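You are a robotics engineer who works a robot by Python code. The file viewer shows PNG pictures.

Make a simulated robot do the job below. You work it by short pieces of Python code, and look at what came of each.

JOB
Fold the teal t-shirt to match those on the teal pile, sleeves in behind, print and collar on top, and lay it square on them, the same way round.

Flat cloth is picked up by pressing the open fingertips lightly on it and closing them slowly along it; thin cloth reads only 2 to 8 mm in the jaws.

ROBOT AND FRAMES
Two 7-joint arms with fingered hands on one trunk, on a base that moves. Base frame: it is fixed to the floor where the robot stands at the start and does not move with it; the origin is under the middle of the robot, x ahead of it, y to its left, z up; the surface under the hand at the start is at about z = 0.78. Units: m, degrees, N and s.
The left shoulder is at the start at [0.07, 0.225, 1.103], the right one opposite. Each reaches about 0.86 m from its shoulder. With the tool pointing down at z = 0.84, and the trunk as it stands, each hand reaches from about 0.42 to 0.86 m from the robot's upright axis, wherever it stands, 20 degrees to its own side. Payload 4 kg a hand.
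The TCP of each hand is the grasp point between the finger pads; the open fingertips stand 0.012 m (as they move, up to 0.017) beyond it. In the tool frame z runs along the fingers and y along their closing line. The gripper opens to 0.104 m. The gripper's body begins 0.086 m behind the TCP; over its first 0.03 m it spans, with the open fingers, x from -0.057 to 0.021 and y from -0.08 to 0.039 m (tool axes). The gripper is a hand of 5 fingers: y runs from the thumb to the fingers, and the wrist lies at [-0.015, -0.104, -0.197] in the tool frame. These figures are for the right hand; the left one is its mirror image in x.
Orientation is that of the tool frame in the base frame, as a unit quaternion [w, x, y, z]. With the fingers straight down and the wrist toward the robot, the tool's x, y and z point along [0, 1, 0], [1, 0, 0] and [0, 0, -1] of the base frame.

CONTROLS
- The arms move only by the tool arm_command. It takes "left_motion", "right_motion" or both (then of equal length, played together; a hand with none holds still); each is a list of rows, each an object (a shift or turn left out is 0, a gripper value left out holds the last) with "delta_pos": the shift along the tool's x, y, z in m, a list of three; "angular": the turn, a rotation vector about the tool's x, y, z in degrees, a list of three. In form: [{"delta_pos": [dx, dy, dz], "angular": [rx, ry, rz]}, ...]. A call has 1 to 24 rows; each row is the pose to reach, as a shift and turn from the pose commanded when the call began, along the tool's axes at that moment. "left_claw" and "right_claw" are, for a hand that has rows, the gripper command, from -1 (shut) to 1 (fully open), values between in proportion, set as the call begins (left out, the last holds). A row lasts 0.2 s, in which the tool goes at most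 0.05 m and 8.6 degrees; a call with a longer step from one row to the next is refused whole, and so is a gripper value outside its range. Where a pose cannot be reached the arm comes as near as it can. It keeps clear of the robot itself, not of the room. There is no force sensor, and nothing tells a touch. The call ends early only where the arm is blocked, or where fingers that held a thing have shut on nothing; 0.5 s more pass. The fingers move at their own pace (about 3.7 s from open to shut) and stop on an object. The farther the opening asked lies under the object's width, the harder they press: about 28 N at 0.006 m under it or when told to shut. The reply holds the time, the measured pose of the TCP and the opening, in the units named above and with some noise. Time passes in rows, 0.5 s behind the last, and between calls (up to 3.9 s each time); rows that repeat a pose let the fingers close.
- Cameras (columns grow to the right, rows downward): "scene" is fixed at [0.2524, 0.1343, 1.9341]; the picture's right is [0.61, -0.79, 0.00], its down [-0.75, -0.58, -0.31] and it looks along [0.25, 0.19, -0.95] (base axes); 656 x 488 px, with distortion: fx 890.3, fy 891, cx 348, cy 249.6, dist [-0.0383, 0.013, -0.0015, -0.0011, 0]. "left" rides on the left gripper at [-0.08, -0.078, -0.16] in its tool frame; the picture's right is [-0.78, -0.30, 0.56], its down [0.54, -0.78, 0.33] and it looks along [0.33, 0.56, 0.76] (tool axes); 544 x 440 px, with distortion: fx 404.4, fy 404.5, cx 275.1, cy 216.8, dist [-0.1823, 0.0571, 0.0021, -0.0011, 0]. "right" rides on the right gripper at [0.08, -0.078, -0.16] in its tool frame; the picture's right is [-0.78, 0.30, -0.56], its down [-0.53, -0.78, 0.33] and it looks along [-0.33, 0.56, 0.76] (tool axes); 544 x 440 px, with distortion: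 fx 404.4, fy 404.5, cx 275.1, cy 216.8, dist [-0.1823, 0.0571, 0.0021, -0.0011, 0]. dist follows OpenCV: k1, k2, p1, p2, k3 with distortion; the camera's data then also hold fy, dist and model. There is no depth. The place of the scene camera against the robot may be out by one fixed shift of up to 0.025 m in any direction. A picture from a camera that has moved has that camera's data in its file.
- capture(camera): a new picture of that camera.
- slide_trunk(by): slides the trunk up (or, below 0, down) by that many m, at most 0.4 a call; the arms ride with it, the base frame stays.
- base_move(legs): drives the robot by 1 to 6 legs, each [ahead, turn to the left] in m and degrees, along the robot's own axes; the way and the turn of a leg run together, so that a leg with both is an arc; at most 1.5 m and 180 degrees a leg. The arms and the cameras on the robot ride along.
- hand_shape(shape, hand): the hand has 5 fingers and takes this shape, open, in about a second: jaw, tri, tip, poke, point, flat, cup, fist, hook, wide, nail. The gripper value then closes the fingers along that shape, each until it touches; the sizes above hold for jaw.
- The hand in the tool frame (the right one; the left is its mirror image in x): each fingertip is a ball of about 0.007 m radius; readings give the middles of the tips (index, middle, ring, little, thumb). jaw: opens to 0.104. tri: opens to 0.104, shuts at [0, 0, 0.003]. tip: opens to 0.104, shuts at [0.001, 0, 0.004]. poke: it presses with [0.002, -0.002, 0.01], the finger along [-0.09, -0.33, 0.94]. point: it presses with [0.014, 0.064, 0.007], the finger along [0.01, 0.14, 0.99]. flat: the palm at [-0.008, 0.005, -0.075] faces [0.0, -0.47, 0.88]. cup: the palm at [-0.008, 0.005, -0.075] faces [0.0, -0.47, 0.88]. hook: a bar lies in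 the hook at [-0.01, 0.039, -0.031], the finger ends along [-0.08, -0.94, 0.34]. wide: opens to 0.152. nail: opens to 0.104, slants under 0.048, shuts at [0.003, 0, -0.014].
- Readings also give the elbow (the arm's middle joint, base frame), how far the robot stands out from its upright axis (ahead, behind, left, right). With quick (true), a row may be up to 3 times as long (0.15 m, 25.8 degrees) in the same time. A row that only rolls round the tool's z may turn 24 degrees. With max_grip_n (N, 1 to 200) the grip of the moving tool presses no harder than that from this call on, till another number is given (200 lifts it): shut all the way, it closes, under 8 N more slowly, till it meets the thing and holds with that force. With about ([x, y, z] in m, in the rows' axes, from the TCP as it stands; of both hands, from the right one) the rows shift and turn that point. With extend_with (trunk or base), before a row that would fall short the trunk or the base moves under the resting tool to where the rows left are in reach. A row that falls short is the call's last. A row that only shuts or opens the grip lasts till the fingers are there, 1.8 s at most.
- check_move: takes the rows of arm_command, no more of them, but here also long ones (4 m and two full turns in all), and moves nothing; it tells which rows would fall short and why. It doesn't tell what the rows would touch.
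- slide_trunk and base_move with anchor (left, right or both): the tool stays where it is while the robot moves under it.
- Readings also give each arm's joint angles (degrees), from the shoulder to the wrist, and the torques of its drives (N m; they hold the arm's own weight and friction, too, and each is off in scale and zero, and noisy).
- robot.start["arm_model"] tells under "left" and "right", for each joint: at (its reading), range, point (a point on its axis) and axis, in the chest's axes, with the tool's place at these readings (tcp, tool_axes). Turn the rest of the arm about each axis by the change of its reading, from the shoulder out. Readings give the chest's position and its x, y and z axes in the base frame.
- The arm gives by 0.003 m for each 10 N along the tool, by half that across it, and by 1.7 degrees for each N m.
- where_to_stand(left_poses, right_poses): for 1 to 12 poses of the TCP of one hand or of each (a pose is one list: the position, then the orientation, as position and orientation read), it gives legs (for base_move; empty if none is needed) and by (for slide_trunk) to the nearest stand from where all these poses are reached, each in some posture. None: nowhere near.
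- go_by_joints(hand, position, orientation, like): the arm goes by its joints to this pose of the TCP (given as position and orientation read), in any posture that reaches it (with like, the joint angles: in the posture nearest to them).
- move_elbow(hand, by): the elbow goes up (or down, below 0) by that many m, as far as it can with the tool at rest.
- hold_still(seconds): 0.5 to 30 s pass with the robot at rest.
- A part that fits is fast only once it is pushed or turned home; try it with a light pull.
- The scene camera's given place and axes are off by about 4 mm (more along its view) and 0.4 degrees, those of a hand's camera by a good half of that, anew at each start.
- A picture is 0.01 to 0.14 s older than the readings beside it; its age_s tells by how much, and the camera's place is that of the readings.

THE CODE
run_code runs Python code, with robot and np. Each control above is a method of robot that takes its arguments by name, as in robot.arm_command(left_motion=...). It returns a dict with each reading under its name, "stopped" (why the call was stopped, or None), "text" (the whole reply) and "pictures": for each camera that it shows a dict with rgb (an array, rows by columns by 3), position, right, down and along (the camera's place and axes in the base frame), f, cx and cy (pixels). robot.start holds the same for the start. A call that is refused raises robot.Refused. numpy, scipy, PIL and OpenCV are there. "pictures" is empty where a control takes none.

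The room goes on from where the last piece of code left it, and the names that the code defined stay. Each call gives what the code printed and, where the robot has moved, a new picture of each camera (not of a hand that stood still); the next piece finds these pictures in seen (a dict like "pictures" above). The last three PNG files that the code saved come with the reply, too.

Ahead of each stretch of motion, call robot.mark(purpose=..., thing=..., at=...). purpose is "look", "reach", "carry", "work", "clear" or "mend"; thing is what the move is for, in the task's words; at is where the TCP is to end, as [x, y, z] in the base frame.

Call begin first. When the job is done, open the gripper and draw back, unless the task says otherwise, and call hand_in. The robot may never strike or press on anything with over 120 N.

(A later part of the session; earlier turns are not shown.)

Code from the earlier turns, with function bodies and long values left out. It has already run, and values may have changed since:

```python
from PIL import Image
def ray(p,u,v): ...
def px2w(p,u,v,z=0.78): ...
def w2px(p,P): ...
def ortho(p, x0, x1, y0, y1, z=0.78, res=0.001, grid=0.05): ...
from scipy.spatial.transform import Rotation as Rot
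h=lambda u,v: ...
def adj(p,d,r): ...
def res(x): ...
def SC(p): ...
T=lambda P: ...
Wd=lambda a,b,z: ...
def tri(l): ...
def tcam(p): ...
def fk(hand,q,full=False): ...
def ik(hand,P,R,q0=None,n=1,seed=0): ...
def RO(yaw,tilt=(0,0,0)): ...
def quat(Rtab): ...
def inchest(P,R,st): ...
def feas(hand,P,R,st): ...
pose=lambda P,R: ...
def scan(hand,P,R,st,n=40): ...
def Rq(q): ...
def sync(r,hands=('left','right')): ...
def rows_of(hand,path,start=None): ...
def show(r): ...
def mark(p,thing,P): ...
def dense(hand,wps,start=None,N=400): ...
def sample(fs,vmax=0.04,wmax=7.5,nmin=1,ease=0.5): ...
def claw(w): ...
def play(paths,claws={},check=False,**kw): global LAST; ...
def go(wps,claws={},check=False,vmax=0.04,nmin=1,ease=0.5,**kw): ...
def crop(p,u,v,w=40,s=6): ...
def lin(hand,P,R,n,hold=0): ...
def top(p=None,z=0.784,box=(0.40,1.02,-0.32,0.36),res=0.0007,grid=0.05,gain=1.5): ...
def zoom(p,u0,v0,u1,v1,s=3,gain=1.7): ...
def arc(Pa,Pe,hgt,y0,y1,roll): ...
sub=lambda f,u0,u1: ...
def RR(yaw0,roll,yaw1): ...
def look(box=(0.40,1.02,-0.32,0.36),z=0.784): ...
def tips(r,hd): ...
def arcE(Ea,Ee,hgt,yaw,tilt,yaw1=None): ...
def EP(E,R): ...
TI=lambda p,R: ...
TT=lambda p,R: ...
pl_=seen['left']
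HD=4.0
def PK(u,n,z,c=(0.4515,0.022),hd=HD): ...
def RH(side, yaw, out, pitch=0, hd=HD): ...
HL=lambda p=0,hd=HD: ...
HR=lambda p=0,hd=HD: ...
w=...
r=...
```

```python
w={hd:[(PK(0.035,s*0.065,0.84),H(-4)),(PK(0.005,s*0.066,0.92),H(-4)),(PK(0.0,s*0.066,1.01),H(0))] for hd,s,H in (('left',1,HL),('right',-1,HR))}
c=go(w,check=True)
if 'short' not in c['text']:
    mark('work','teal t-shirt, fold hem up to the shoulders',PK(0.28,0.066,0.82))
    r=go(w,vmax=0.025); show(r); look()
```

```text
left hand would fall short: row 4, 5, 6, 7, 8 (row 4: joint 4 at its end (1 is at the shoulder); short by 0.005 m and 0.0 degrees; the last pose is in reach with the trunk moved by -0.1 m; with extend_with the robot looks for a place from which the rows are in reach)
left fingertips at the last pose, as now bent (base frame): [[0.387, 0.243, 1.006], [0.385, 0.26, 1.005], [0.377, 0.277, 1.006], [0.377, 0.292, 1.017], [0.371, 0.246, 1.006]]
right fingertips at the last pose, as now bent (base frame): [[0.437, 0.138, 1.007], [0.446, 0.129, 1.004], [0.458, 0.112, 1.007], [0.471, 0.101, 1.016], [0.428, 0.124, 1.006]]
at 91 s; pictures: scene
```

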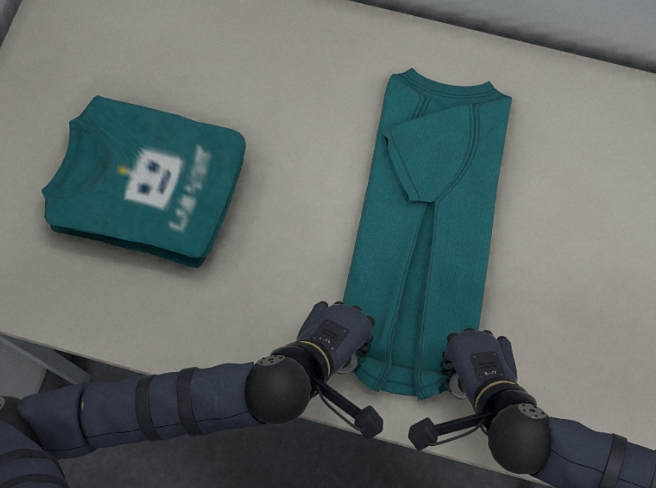

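```python
w={hd:[(PK(0.04,s*0.065,0.84),H(-2)),(PK(0.028,s*0.066,0.92),H(3)),(PK(0.022,s*0.066,1.03),H(8))] for hd,s,H in (('left',1,HL),('right',-1,HR))}
c=go(w,check=True)
if 'short' not in c['text']:
    mark('work','teal t-shirt, fold hem up to the shoulders',PK(0.28,0.066,0.82))
    r=go(w,vmax=0.025); show(r); look()
```

```text
every row is in reach
left fingertips at the last pose, as now bent (base frame): [[0.406, 0.253, 1.025], [0.404, 0.27, 1.024], [0.397, 0.286, 1.025], [0.398, 0.302, 1.035], [0.39, 0.256, 1.028]]
right fingertips at the last pose, as now bent (base frame): [[0.456, 0.147, 1.026], [0.465, 0.138, 1.023], [0.477, 0.121, 1.025], [0.492, 0.11, 1.034], [0.447, 0.133, 1.028]]
err mm {'left': [0.4, -0.6, 0.3], 'right': [0.1, -0.2, -0.1]}
t 94.0 stopped None
left [0.4693 0.0888 1.0303] yaw -14.3 z [-0.17 -0.13 -0.98] w 0.0 q [67.7, 41.7, -51.0, 136.8, 68.2, -101.3, 71.6] tq [8.23, 0.62, 5.19, -0.57, -0.69, 0.38, -0.15] el [0.393 0.428 1.087]
right [ 0.4781 -0.0425  1.0299] yaw 22.4 z [-0.19  0.1  -0.98] w 0.0 q [86.2, 37.5, -72.8, 129.3, 72.9, -85.0, 70.8] tq [13.74, -1.21, 8.19, -1.17, -0.69, 0.41, -0.24] el [ 0.412 -0.416  1.16 ]
base [ 0.073 -0.003] -0.8 chest z 1.1725 out [0.47, 0.27, 0.51, 0.48]
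at 94 s; pictures: scene, right, left, o.png, c.png
```

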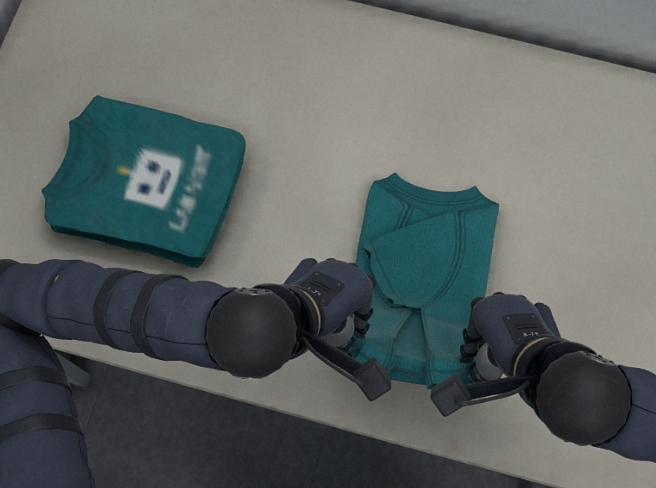

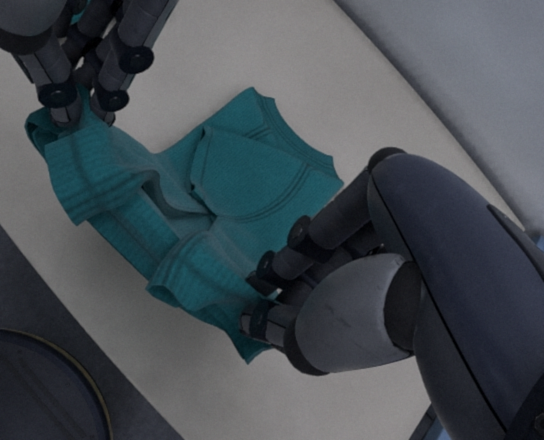

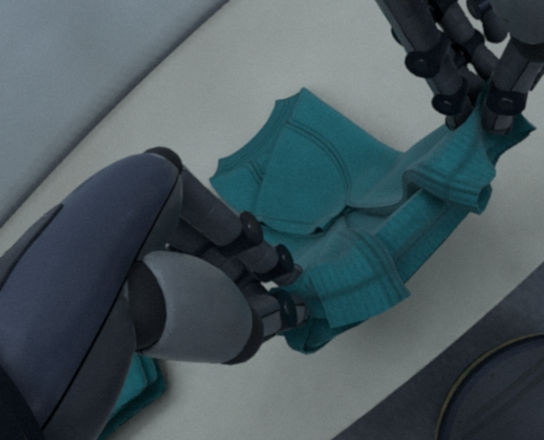

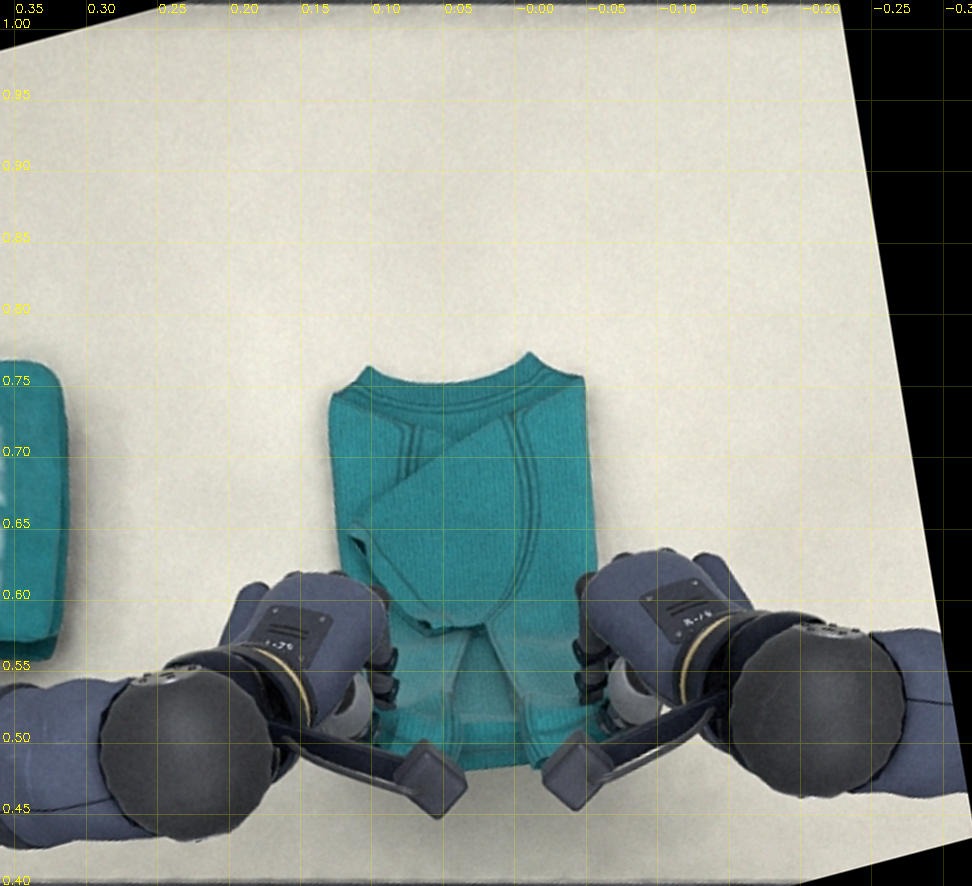

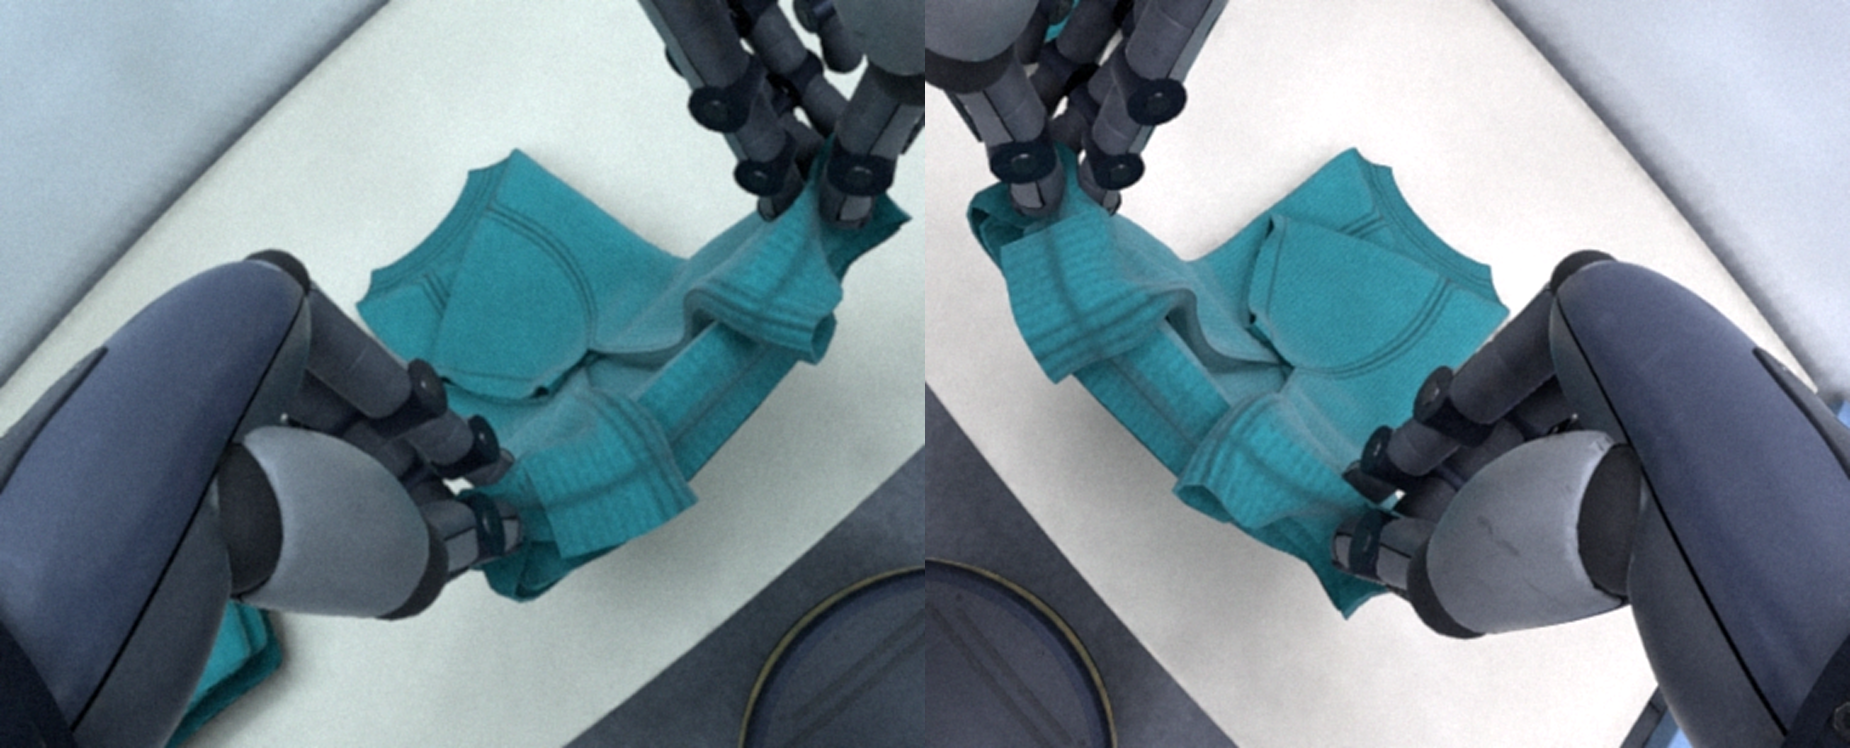

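```python
def EK(u,n,z,R): return (PK(u,n,z)-0.010*R[:,2],R)
w={hd:[EK(0.045,s*0.066-0.001,0.985,H(8)),EK(0.11,s*0.066-0.002,0.955,H(11)),EK(0.18,s*0.066-0.003,0.905,H(15)),EK(0.225,s*0.066-0.003,0.85,H(18)),EK(0.245,s*0.066-0.003,0.81,H(18))] for hd,s,H in (('left',1,HL),('right',-1,HR))}
c=go(w,check=True)
if 'short' not in c['text']:
    r=go(w,vmax=0.028); show(r); look(box=(0.40,0.85,-0.15,0.25))
```

```text
every row is in reach
left fingertips at the last pose, as now bent (base frame): [[0.611, 0.35, 0.814], [0.603, 0.369, 0.812], [0.599, 0.384, 0.812], [0.602, 0.401, 0.821], [0.597, 0.354, 0.818]]
right fingertips at the last pose, as now bent (base frame): [[0.661, 0.243, 0.816], [0.674, 0.229, 0.812], [0.682, 0.217, 0.814], [0.697, 0.207, 0.821], [0.654, 0.229, 0.819]]
err mm {'left': [0.7, -0.6, -0.8], 'right': [0.3, -0.2, -0.2]}
t 97.7 stopped None
left [0.6956 0.1028 0.8185] yaw -14.9 z [-0.34 -0.14 -0.93] w 0.0 q [57.9, 25.8, -59.7, 71.9, 59.8, -71.1, 28.8] tq [12.45, 1.78, 5.11, 2.99, -0.48, 0.44, -0.08] el [0.413 0.347 1.02 ]
right [ 0.7046 -0.0308  0.8191] yaw 23.0 z [-0.35  0.09 -0.93] w 0.0 q [70.6, 14.6, -80.3, 58.5, 75.2, -61.6, 24.3] tq [18.85, -0.74, 7.31, 2.15, -0.17, 0.57, -0.15] el [ 0.447 -0.296  1.069]
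base [ 0.073 -0.003] -0.8 chest z 1.1732 out [0.71, 0.27, 0.43, 0.36]
at 98 s; pictures: scene, right, left, o.png, c.png
```

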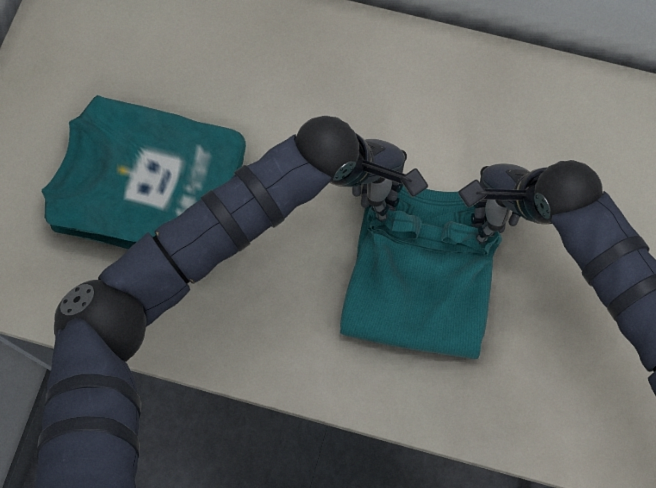

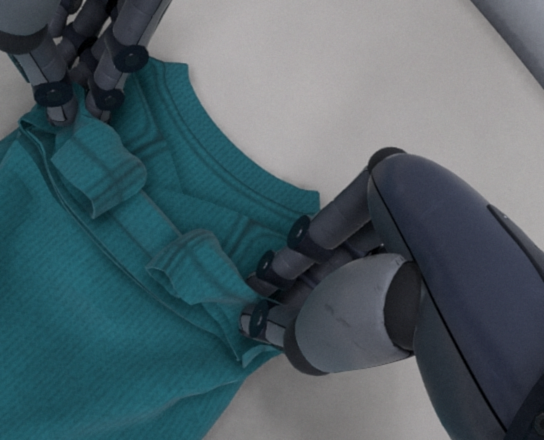

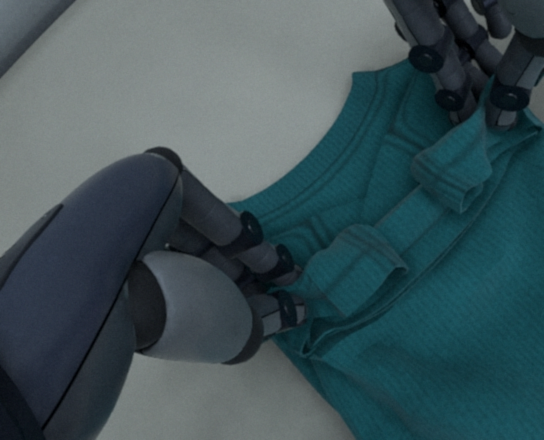

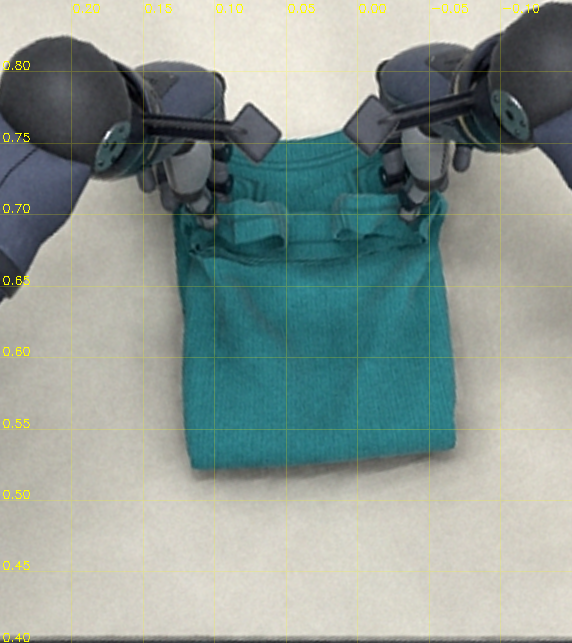

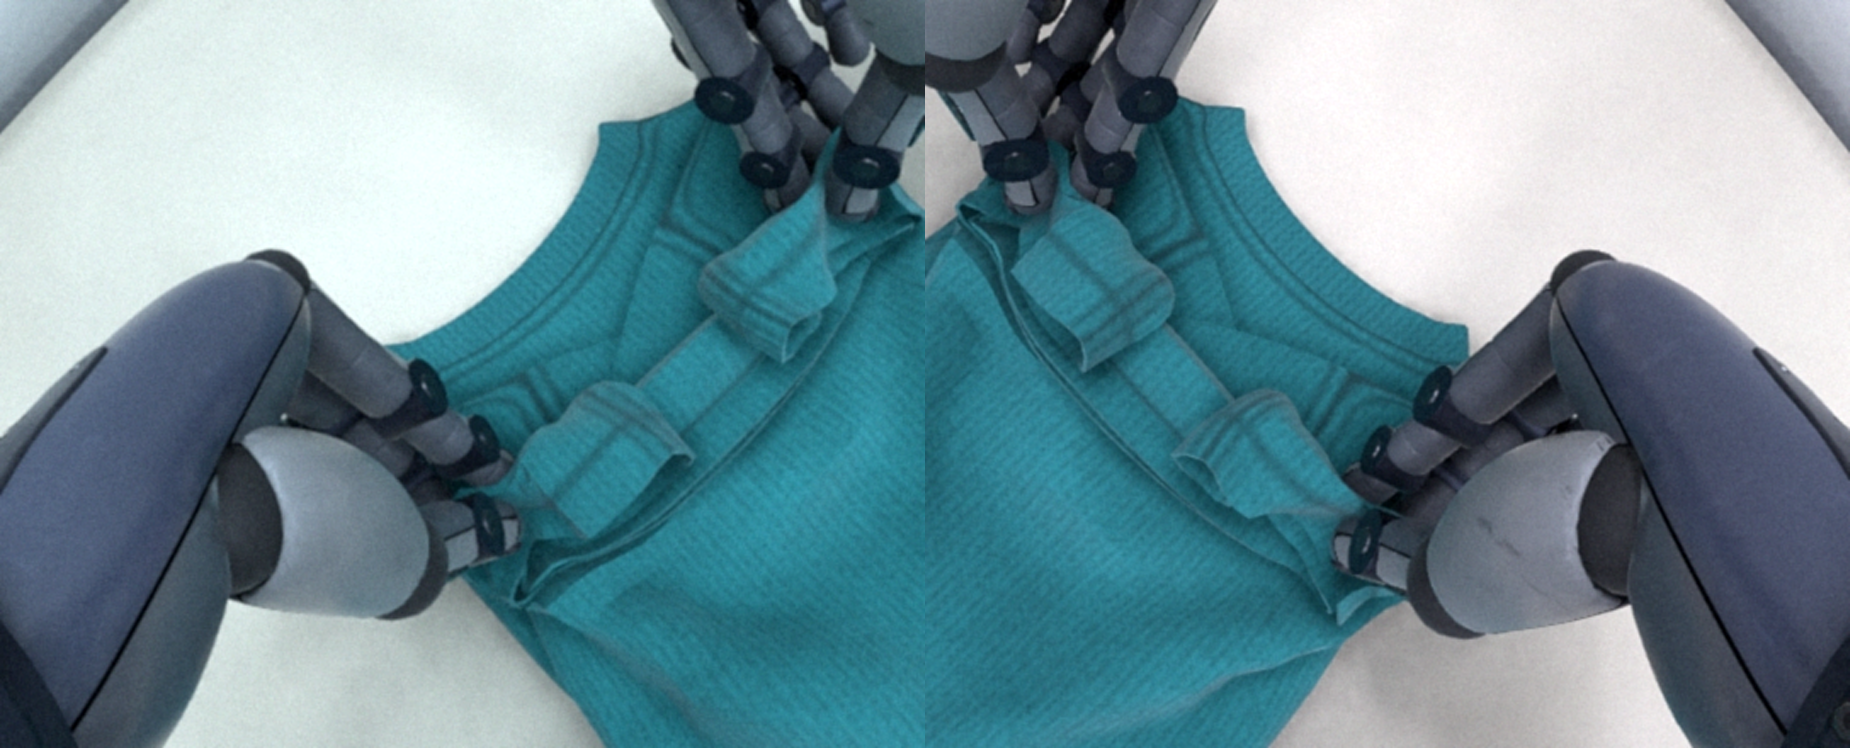

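```python
mark('clear','teal t-shirt, hem',PK(0.31,0.066,0.82))
r=go({hd:[EK(0.234,s*0.066-0.003,0.807,H(18))] for hd,s,H in (('left',1,HL),('right',-1,HR))},nmin=2)
pp={}
for hd,s,H in (('left',1,HL),('right',-1,HR)):
    p=lin(hd,PK(0.249,s*0.066-0.003,0.818),H(10),5)
    f=dense(hd,[(PK(0.31,s*0.066-0.003,0.818),H(0))],start=p[-1]); pp[hd]=p+[f((i+1)/4) for i in range(4)]
r=play(pp,{'left':claw(0.03),'right':claw(0.03)}); show(r); look(box=(0.40,0.85,-0.15,0.25),z=0.795)
```

```text
err mm {'left': [0.3, -0.5, 0.2], 'right': [0.4, 0.0, -0.0]}
err mm {'left': [0.3, -0.1, 0.1], 'right': [0.1, -0.5, -0.1]}
t 101.4 stopped None
left [0.7567 0.1063 0.8181] yaw -14.1 z [-0.03 -0.12 -0.99] w 0.0308 q [56.9, 25.8, -61.3, 71.1, 47.0, -55.3, 29.7] tq [12.71, 1.15, 5.2, 3.29, -0.5, 0.83, -0.06] el [0.41  0.347 1.015]
right [ 0.7657 -0.0258  0.8179] yaw 22.3 z [-0.04  0.11 -0.99] w 0.03 q [69.4, 14.4, -81.9, 58.0, 61.9, -44.9, 27.3] tq [19.11, -1.47, 7.7, 2.56, -0.27, 0.85, -0.12] el [ 0.445 -0.295  1.062]
base [ 0.073 -0.003] -0.8 chest z 1.1733 out [0.76, 0.27, 0.43, 0.36]
at 101 s; pictures: scene, right, left, o.png, c.png
```

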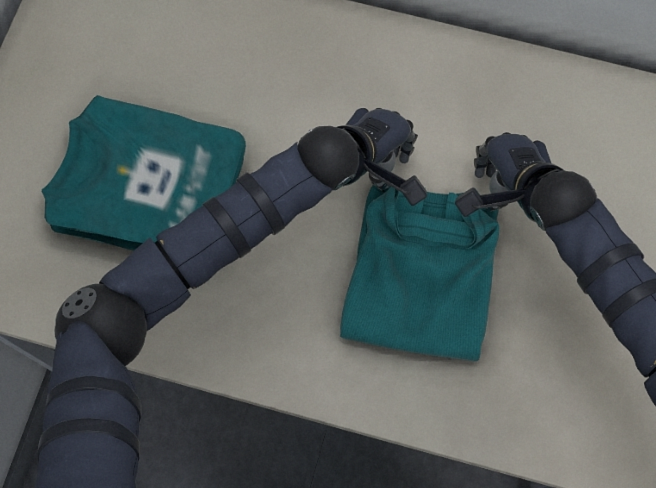

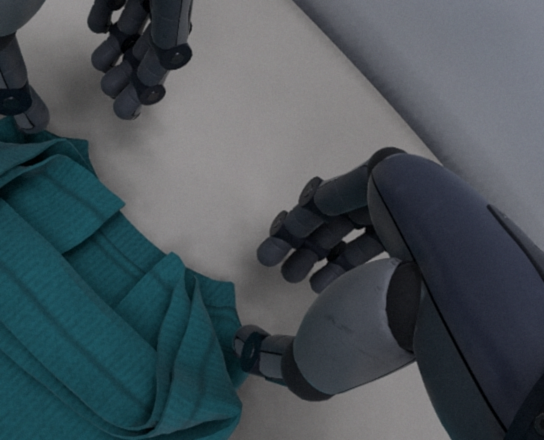

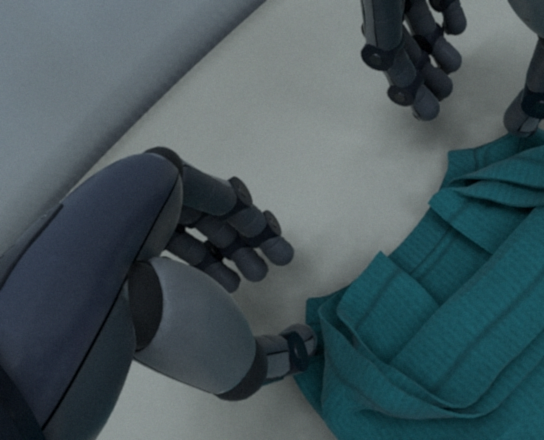

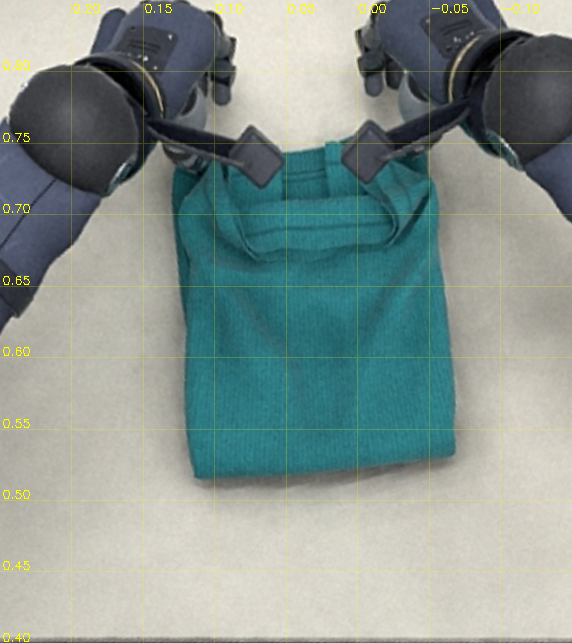

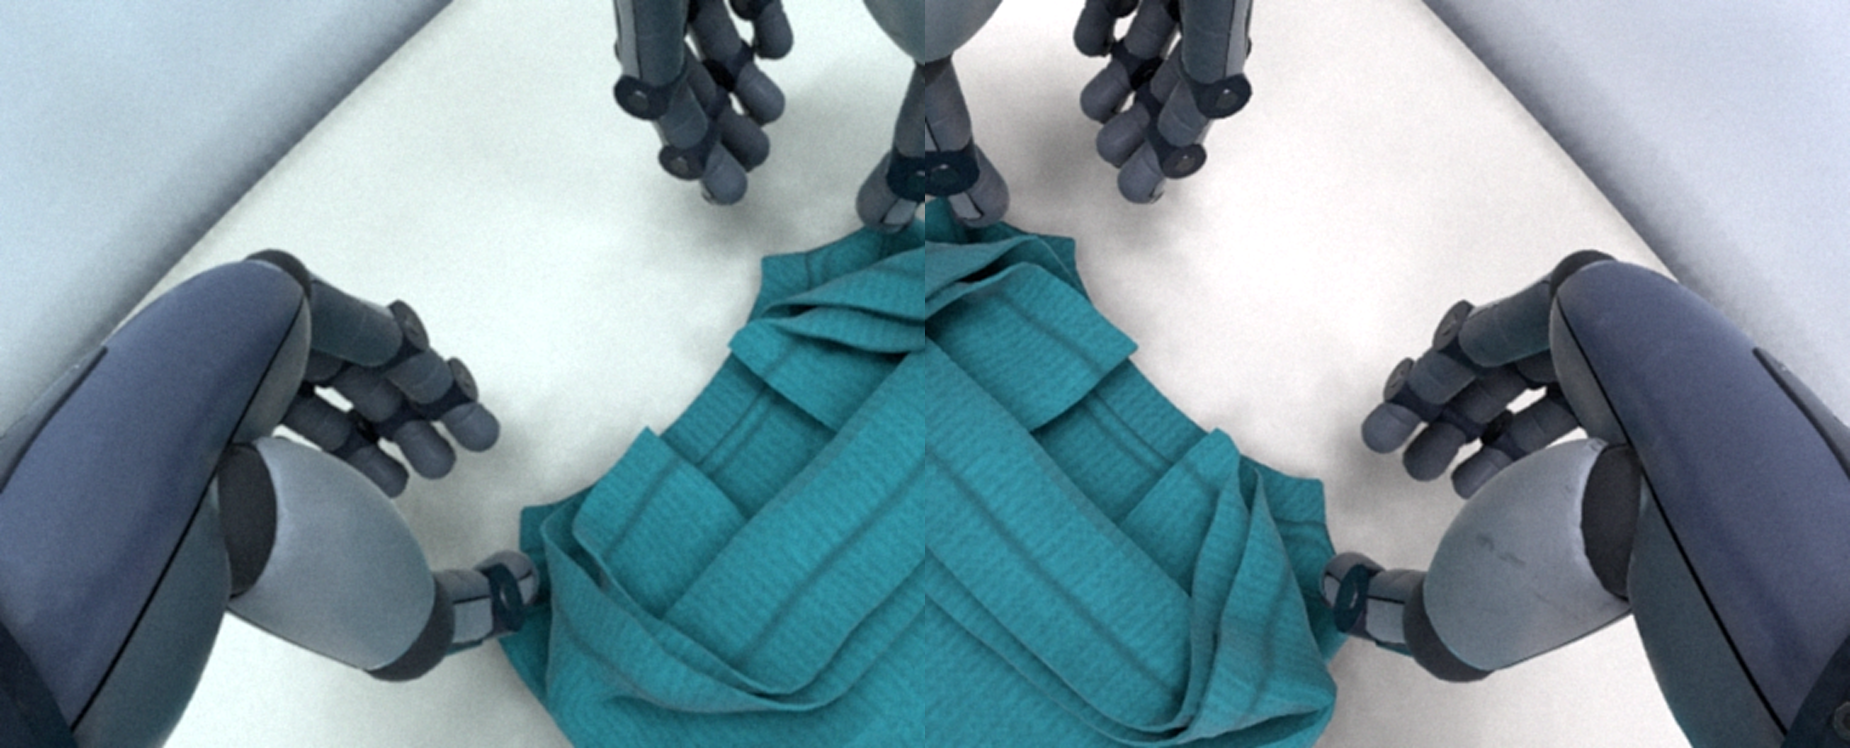

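```python
pl_,pr_=[robot.capture(camera=k)['pictures'][k] for k in ('left','right')]
Image.fromarray(np.hstack([zoom(pl_,290,130,544,440,3,2.0),zoom(pr_,0,110,254,420,3,2.0)])).save('c.png')
for nm,a,b in [('flapL',(382,251),(124,204)),('flapR',(429,202),(173,252)),('crestL',(440,305),(62,253)),('crestR',(491,253),(117,305)),('tipL',(307,298),(88,140)),('tipR',(448,151),(234,282))]:
    X,e=tri([(pl_,*a),(pr_,*b)]); print(nm,T(X).round(4),e)
Image.fromarray(np.hstack([top(p,z=0.805,box=(0.62,0.79,-0.07,0.15),res=0.0003,grid=0.02,gain=2.0) for p in (pl_,pr_)])).save('o.png')
```

```text
flapL [0.7513 0.0561 0.7881] [array([-1.3, -1.3]), array([-1.3,  1.2])]
flapR [0.7548 0.0204 0.7872] [array([-1.5, -1.4]), array([-1.4,  1.4])]
crestL [0.711  0.0531 0.788 ] [array([-1.4, -1.4]), array([-1.5,  1.3])]
crestR [0.715  0.0177 0.7843] [array([-2.7, -2.6]), array([-2.8,  2.6])]
tipL [0.7669 0.1059 0.7714] [array([-0.9, -1. ]), array([-1. ,  0.9])]
tipR [ 0.7783 -0.0143  0.7704] [array([-1.3, -1.3]), array([-1.3,  1.3])]
at 101 s; pictures: c.png, o.png
```

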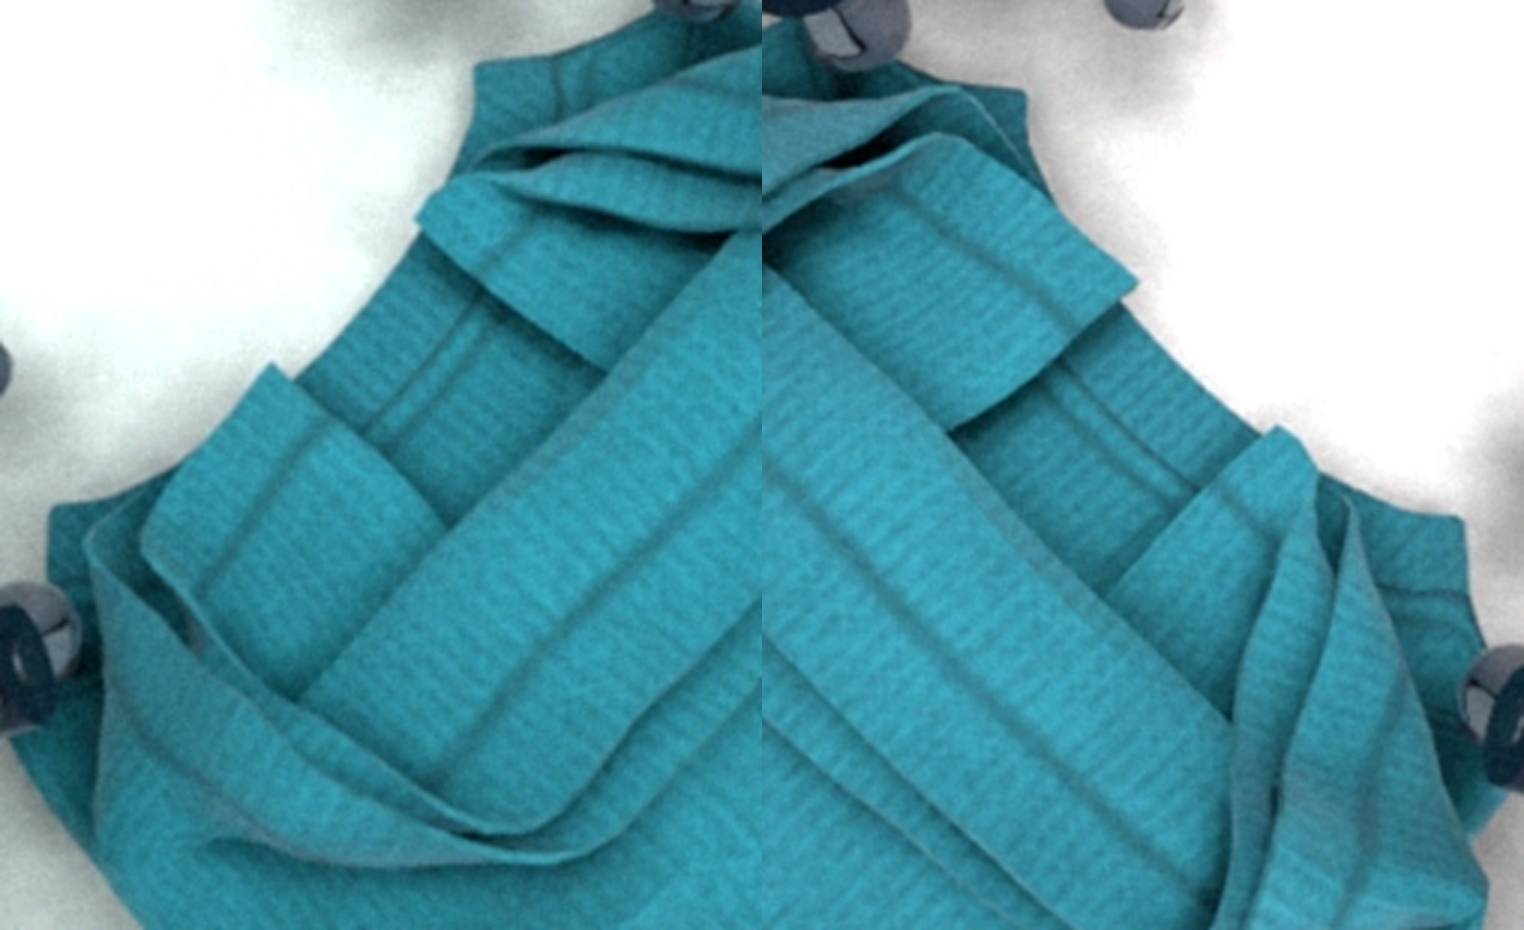

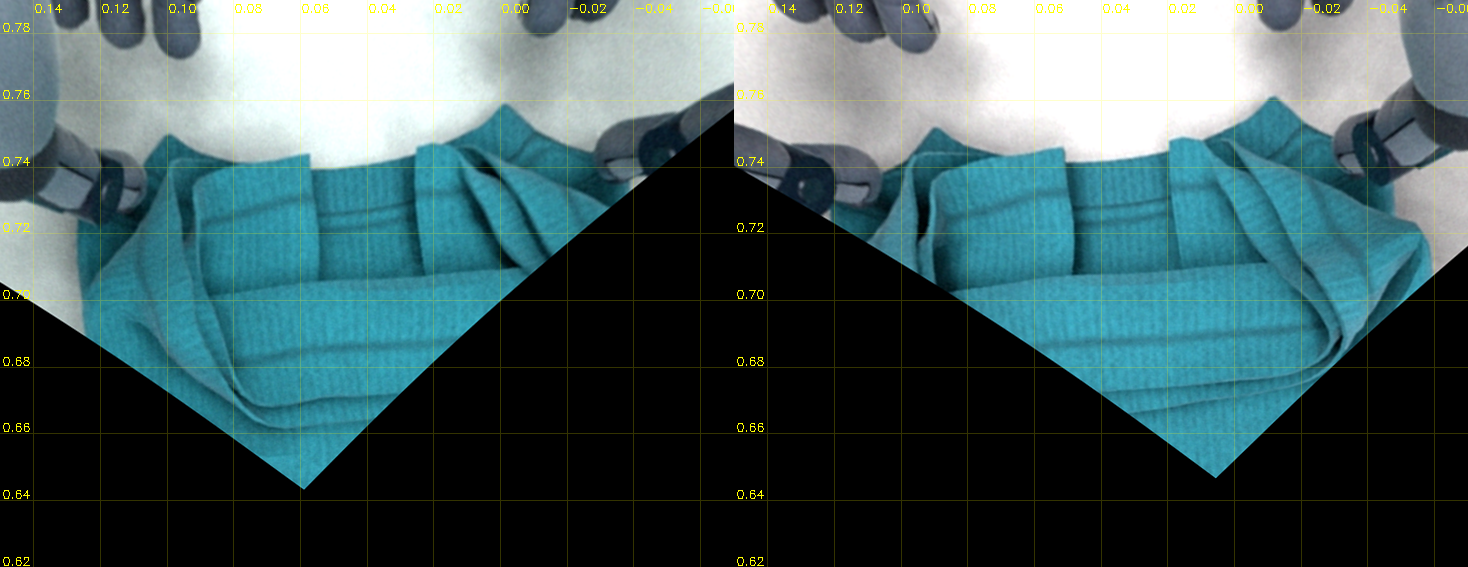

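```python
Rs=RH(1,4,0,12); mid=np.array([0.011,0.022,0.004]); TM=lambda p,R:(np.array(p,float)-R@mid,R)
wl=[((0.735,0.09,0.84),RH(1,12,4,5)),TM((0.685,0.042,0.838),Rs),TM((0.672,0.036,0.822),Rs),TM((0.676,0.035,0.8055),Rs)]
wr=[((0.745,-0.09,0.86),RO(40)),((0.70,-0.15,0.89),RO(75))]
p1=sample({'left':dense('left',wl),'right':dense('right',wr)},vmax=0.035)
f=dense('left',[TM((0.72,0.038,0.8035),Rs),TM((0.765,0.041,0.801),RH(1,4,0,9))],start=p1['left'][-1])
p1['left']+=[f((i+1)/6) for i in range(6)]; p1['right']+=[p1['right'][-1]]*6
c=play(p1,check=True)
if 'short' not in c['text']:
    mark('work','teal t-shirt, smooth hem',(0.745,0.03,0.81))
    r=play(p1); show(r); look(box=(0.40,0.85,-0.15,0.25),z=0.795)
```

```text
every row is in reach
left fingertips at the last pose, as now bent (base frame): [[0.7, 0.31, 0.801], [0.693, 0.326, 0.801], [0.689, 0.341, 0.804], [0.687, 0.357, 0.817], [0.656, 0.299, 0.809]]
right fingertips at the last pose, as now bent (base frame): [[0.696, 0.145, 0.886], [0.713, 0.147, 0.886], [0.729, 0.15, 0.889], [0.745, 0.153, 0.902], [0.708, 0.101, 0.887]]
err mm {'left': [0.7, 0.3, -0.1], 'right': [0.2, -0.3, 0.0]}
t 105.1 stopped None
left [0.7446 0.0304 0.8084] yaw -0.3 z [-0.15 -0.01 -0.99] w 0.0308 q [61.7, 9.6, -65.8, 60.2, 36.6, -71.1, 48.2] tq [13.56, -1.31, 4.63, 3.69, -0.77, 0.53, -0.03] el [0.442 0.256 1.025]
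right [ 0.7002 -0.1503  0.89  ] yaw 74.8 z [ 0.  0. -1.] w 0.03 q [71.8, 33.7, -72.8, 67.9, 101.0, -64.7, -50.0] tq [18.58, -0.01, 8.89, 1.31, 0.66, 0.49, -0.16] el [ 0.411 -0.398  1.09 ]
base [ 0.073 -0.003] -0.8 chest z 1.1733 out [0.73, 0.27, 0.34, 0.47]
at 105 s; pictures: scene, right, left, o.png, c.png
```

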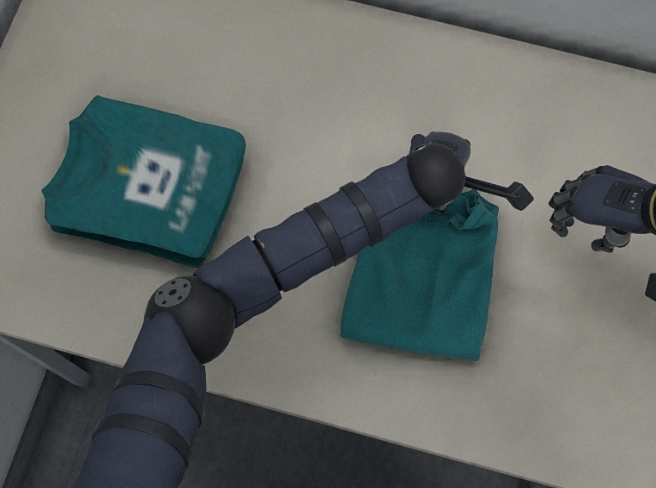

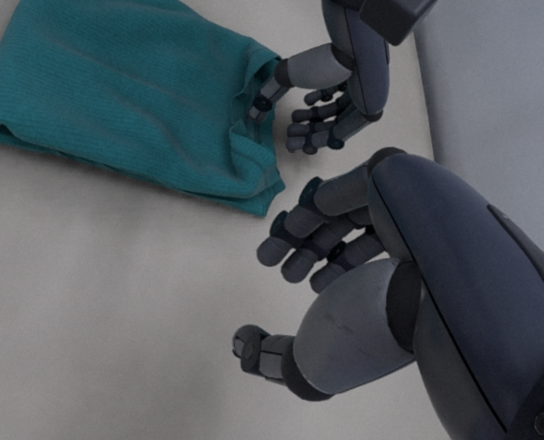

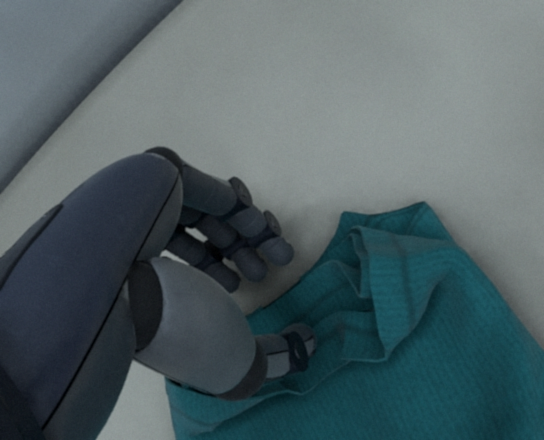

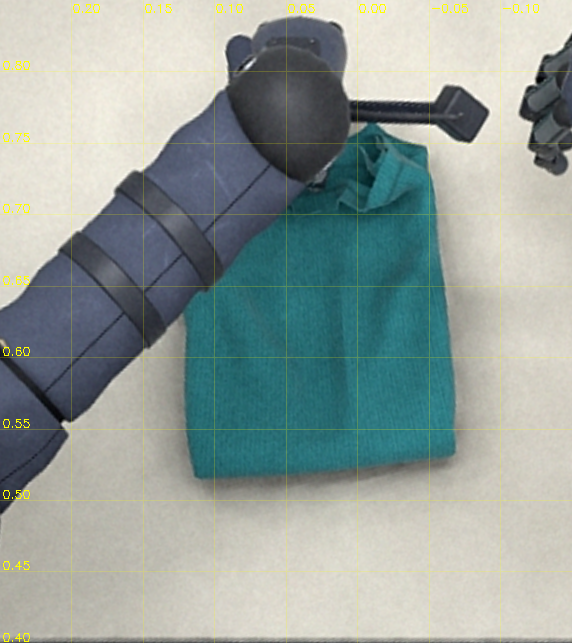

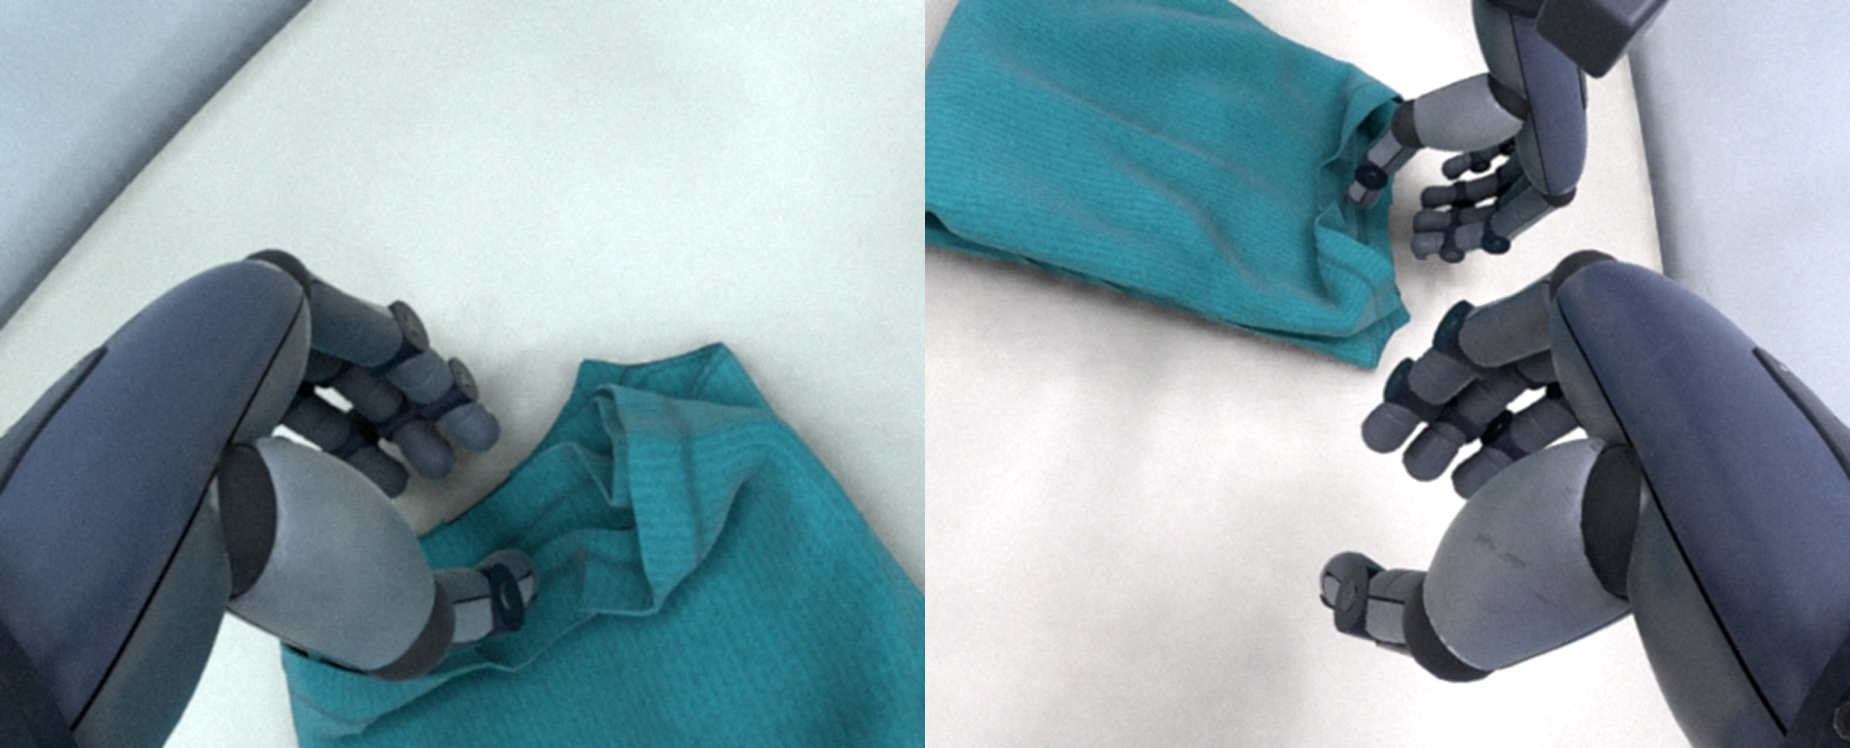

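```python
pl_,pr_,ps_=[robot.capture(camera=k)['pictures'][k] for k in ('left','right','scene')]
Image.fromarray(zoom(pl_,150,180,500,440,3.5,2.0)).save('c.png')
Image.fromarray(zoom(pr_,170,20,340,230,5,2.0)).save('o.png')
print(tips(r,'left'))
```

```text
[[0.766 0.025 0.802]
 [0.766 0.042 0.8  ]
 [0.767 0.057 0.805]
 [0.771 0.072 0.817]
 [0.721 0.03  0.809]]
at 105 s; pictures: c.png, o.png
```

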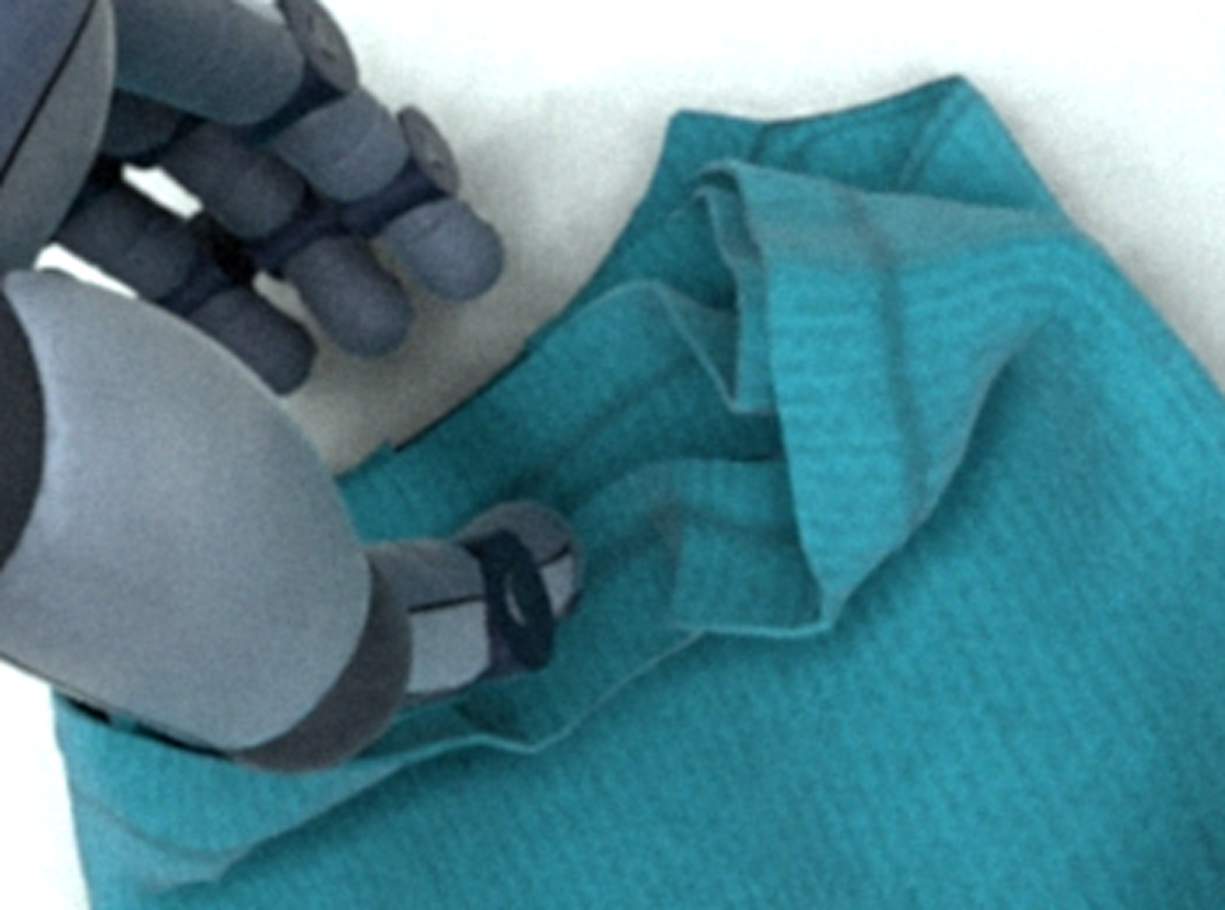

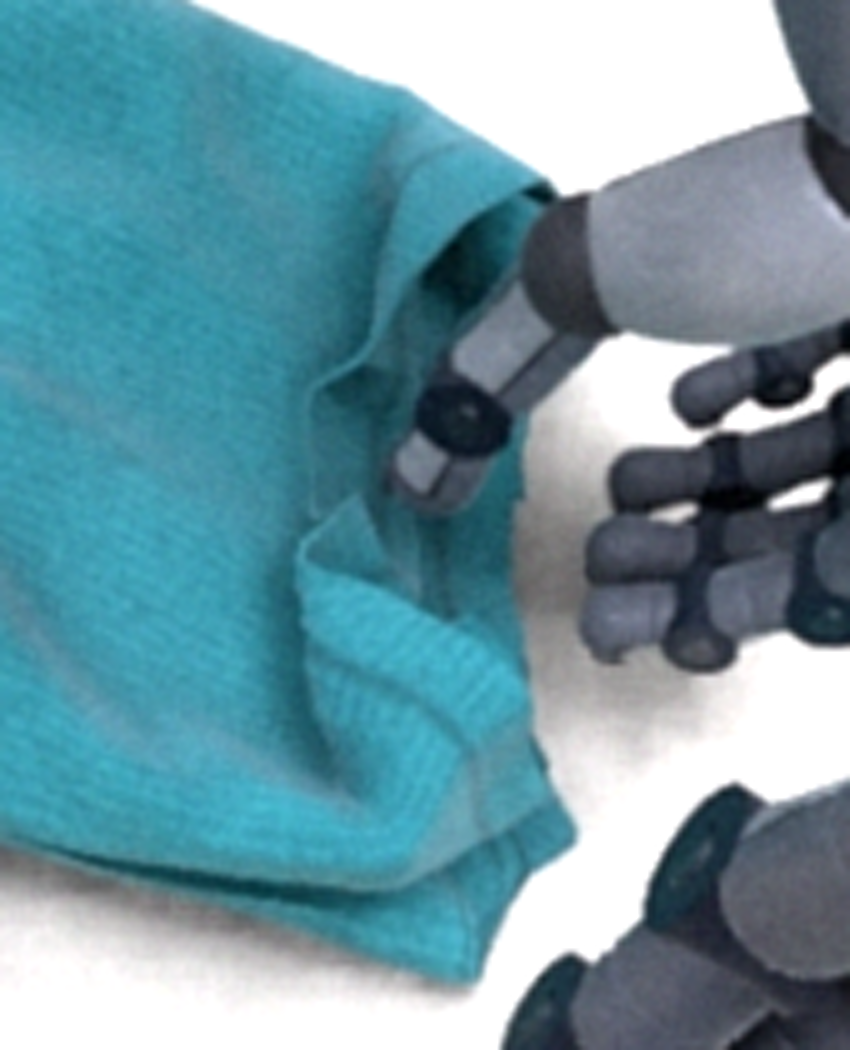

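```python
wl=[TM((0.755,0.041,0.828),Rs),TM((0.70,0.038,0.84),Rs),TM((0.678,0.036,0.828),Rs),TM((0.68,0.035,0.8065),Rs)]
p1=sample({'left':dense('left',wl)},vmax=0.035)
f=dense('left',[TM((0.72,0.037,0.8035),Rs),TM((0.775,0.040,0.801),RH(1,4,0,6))],start=p1['left'][-1])
p1['left']+=[f((i+1)/6) for i in range(6)]
r=play(p1); show(r)
pl_,pr_,ps_=[robot.capture(camera=k)['pictures'][k] for k in ('left','right','scene')]
Image.fromarray(zoom(pl_,150,180,500,440,3,2.0)).save('c.png')
Image.fromarray(zoom(pr_,170,20,340,230,4,2.0)).save('o.png')
```

```text
err mm {'left': [-0.1, 0.1, -0.3]}
t 108.2 stopped None
left [0.7534 0.0292 0.8071] yaw -0.1 z [-0.1  -0.   -0.99] w 0.0308 q [62.2, 9.7, -67.9, 60.2, 34.7, -68.6, 50.6] tq [13.73, -1.65, 4.63, 2.75, -0.85, 0.53, -0.1] el [0.442 0.257 1.026]
right [ 0.7002 -0.1504  0.8901] yaw 74.8 z [ 0.  0. -1.] w 0.03 q [71.9, 33.8, -72.7, 67.9, 101.0, -64.8, -49.9] tq [18.38, 0.24, 8.96, 1.89, 0.68, 0.49, -0.2] el [ 0.411 -0.398  1.09 ]
base [ 0.073 -0.003] -0.8 chest z 1.1724 out [0.74, 0.27, 0.34, 0.47]
at 108 s; pictures: scene, left, c.png, o.png
```

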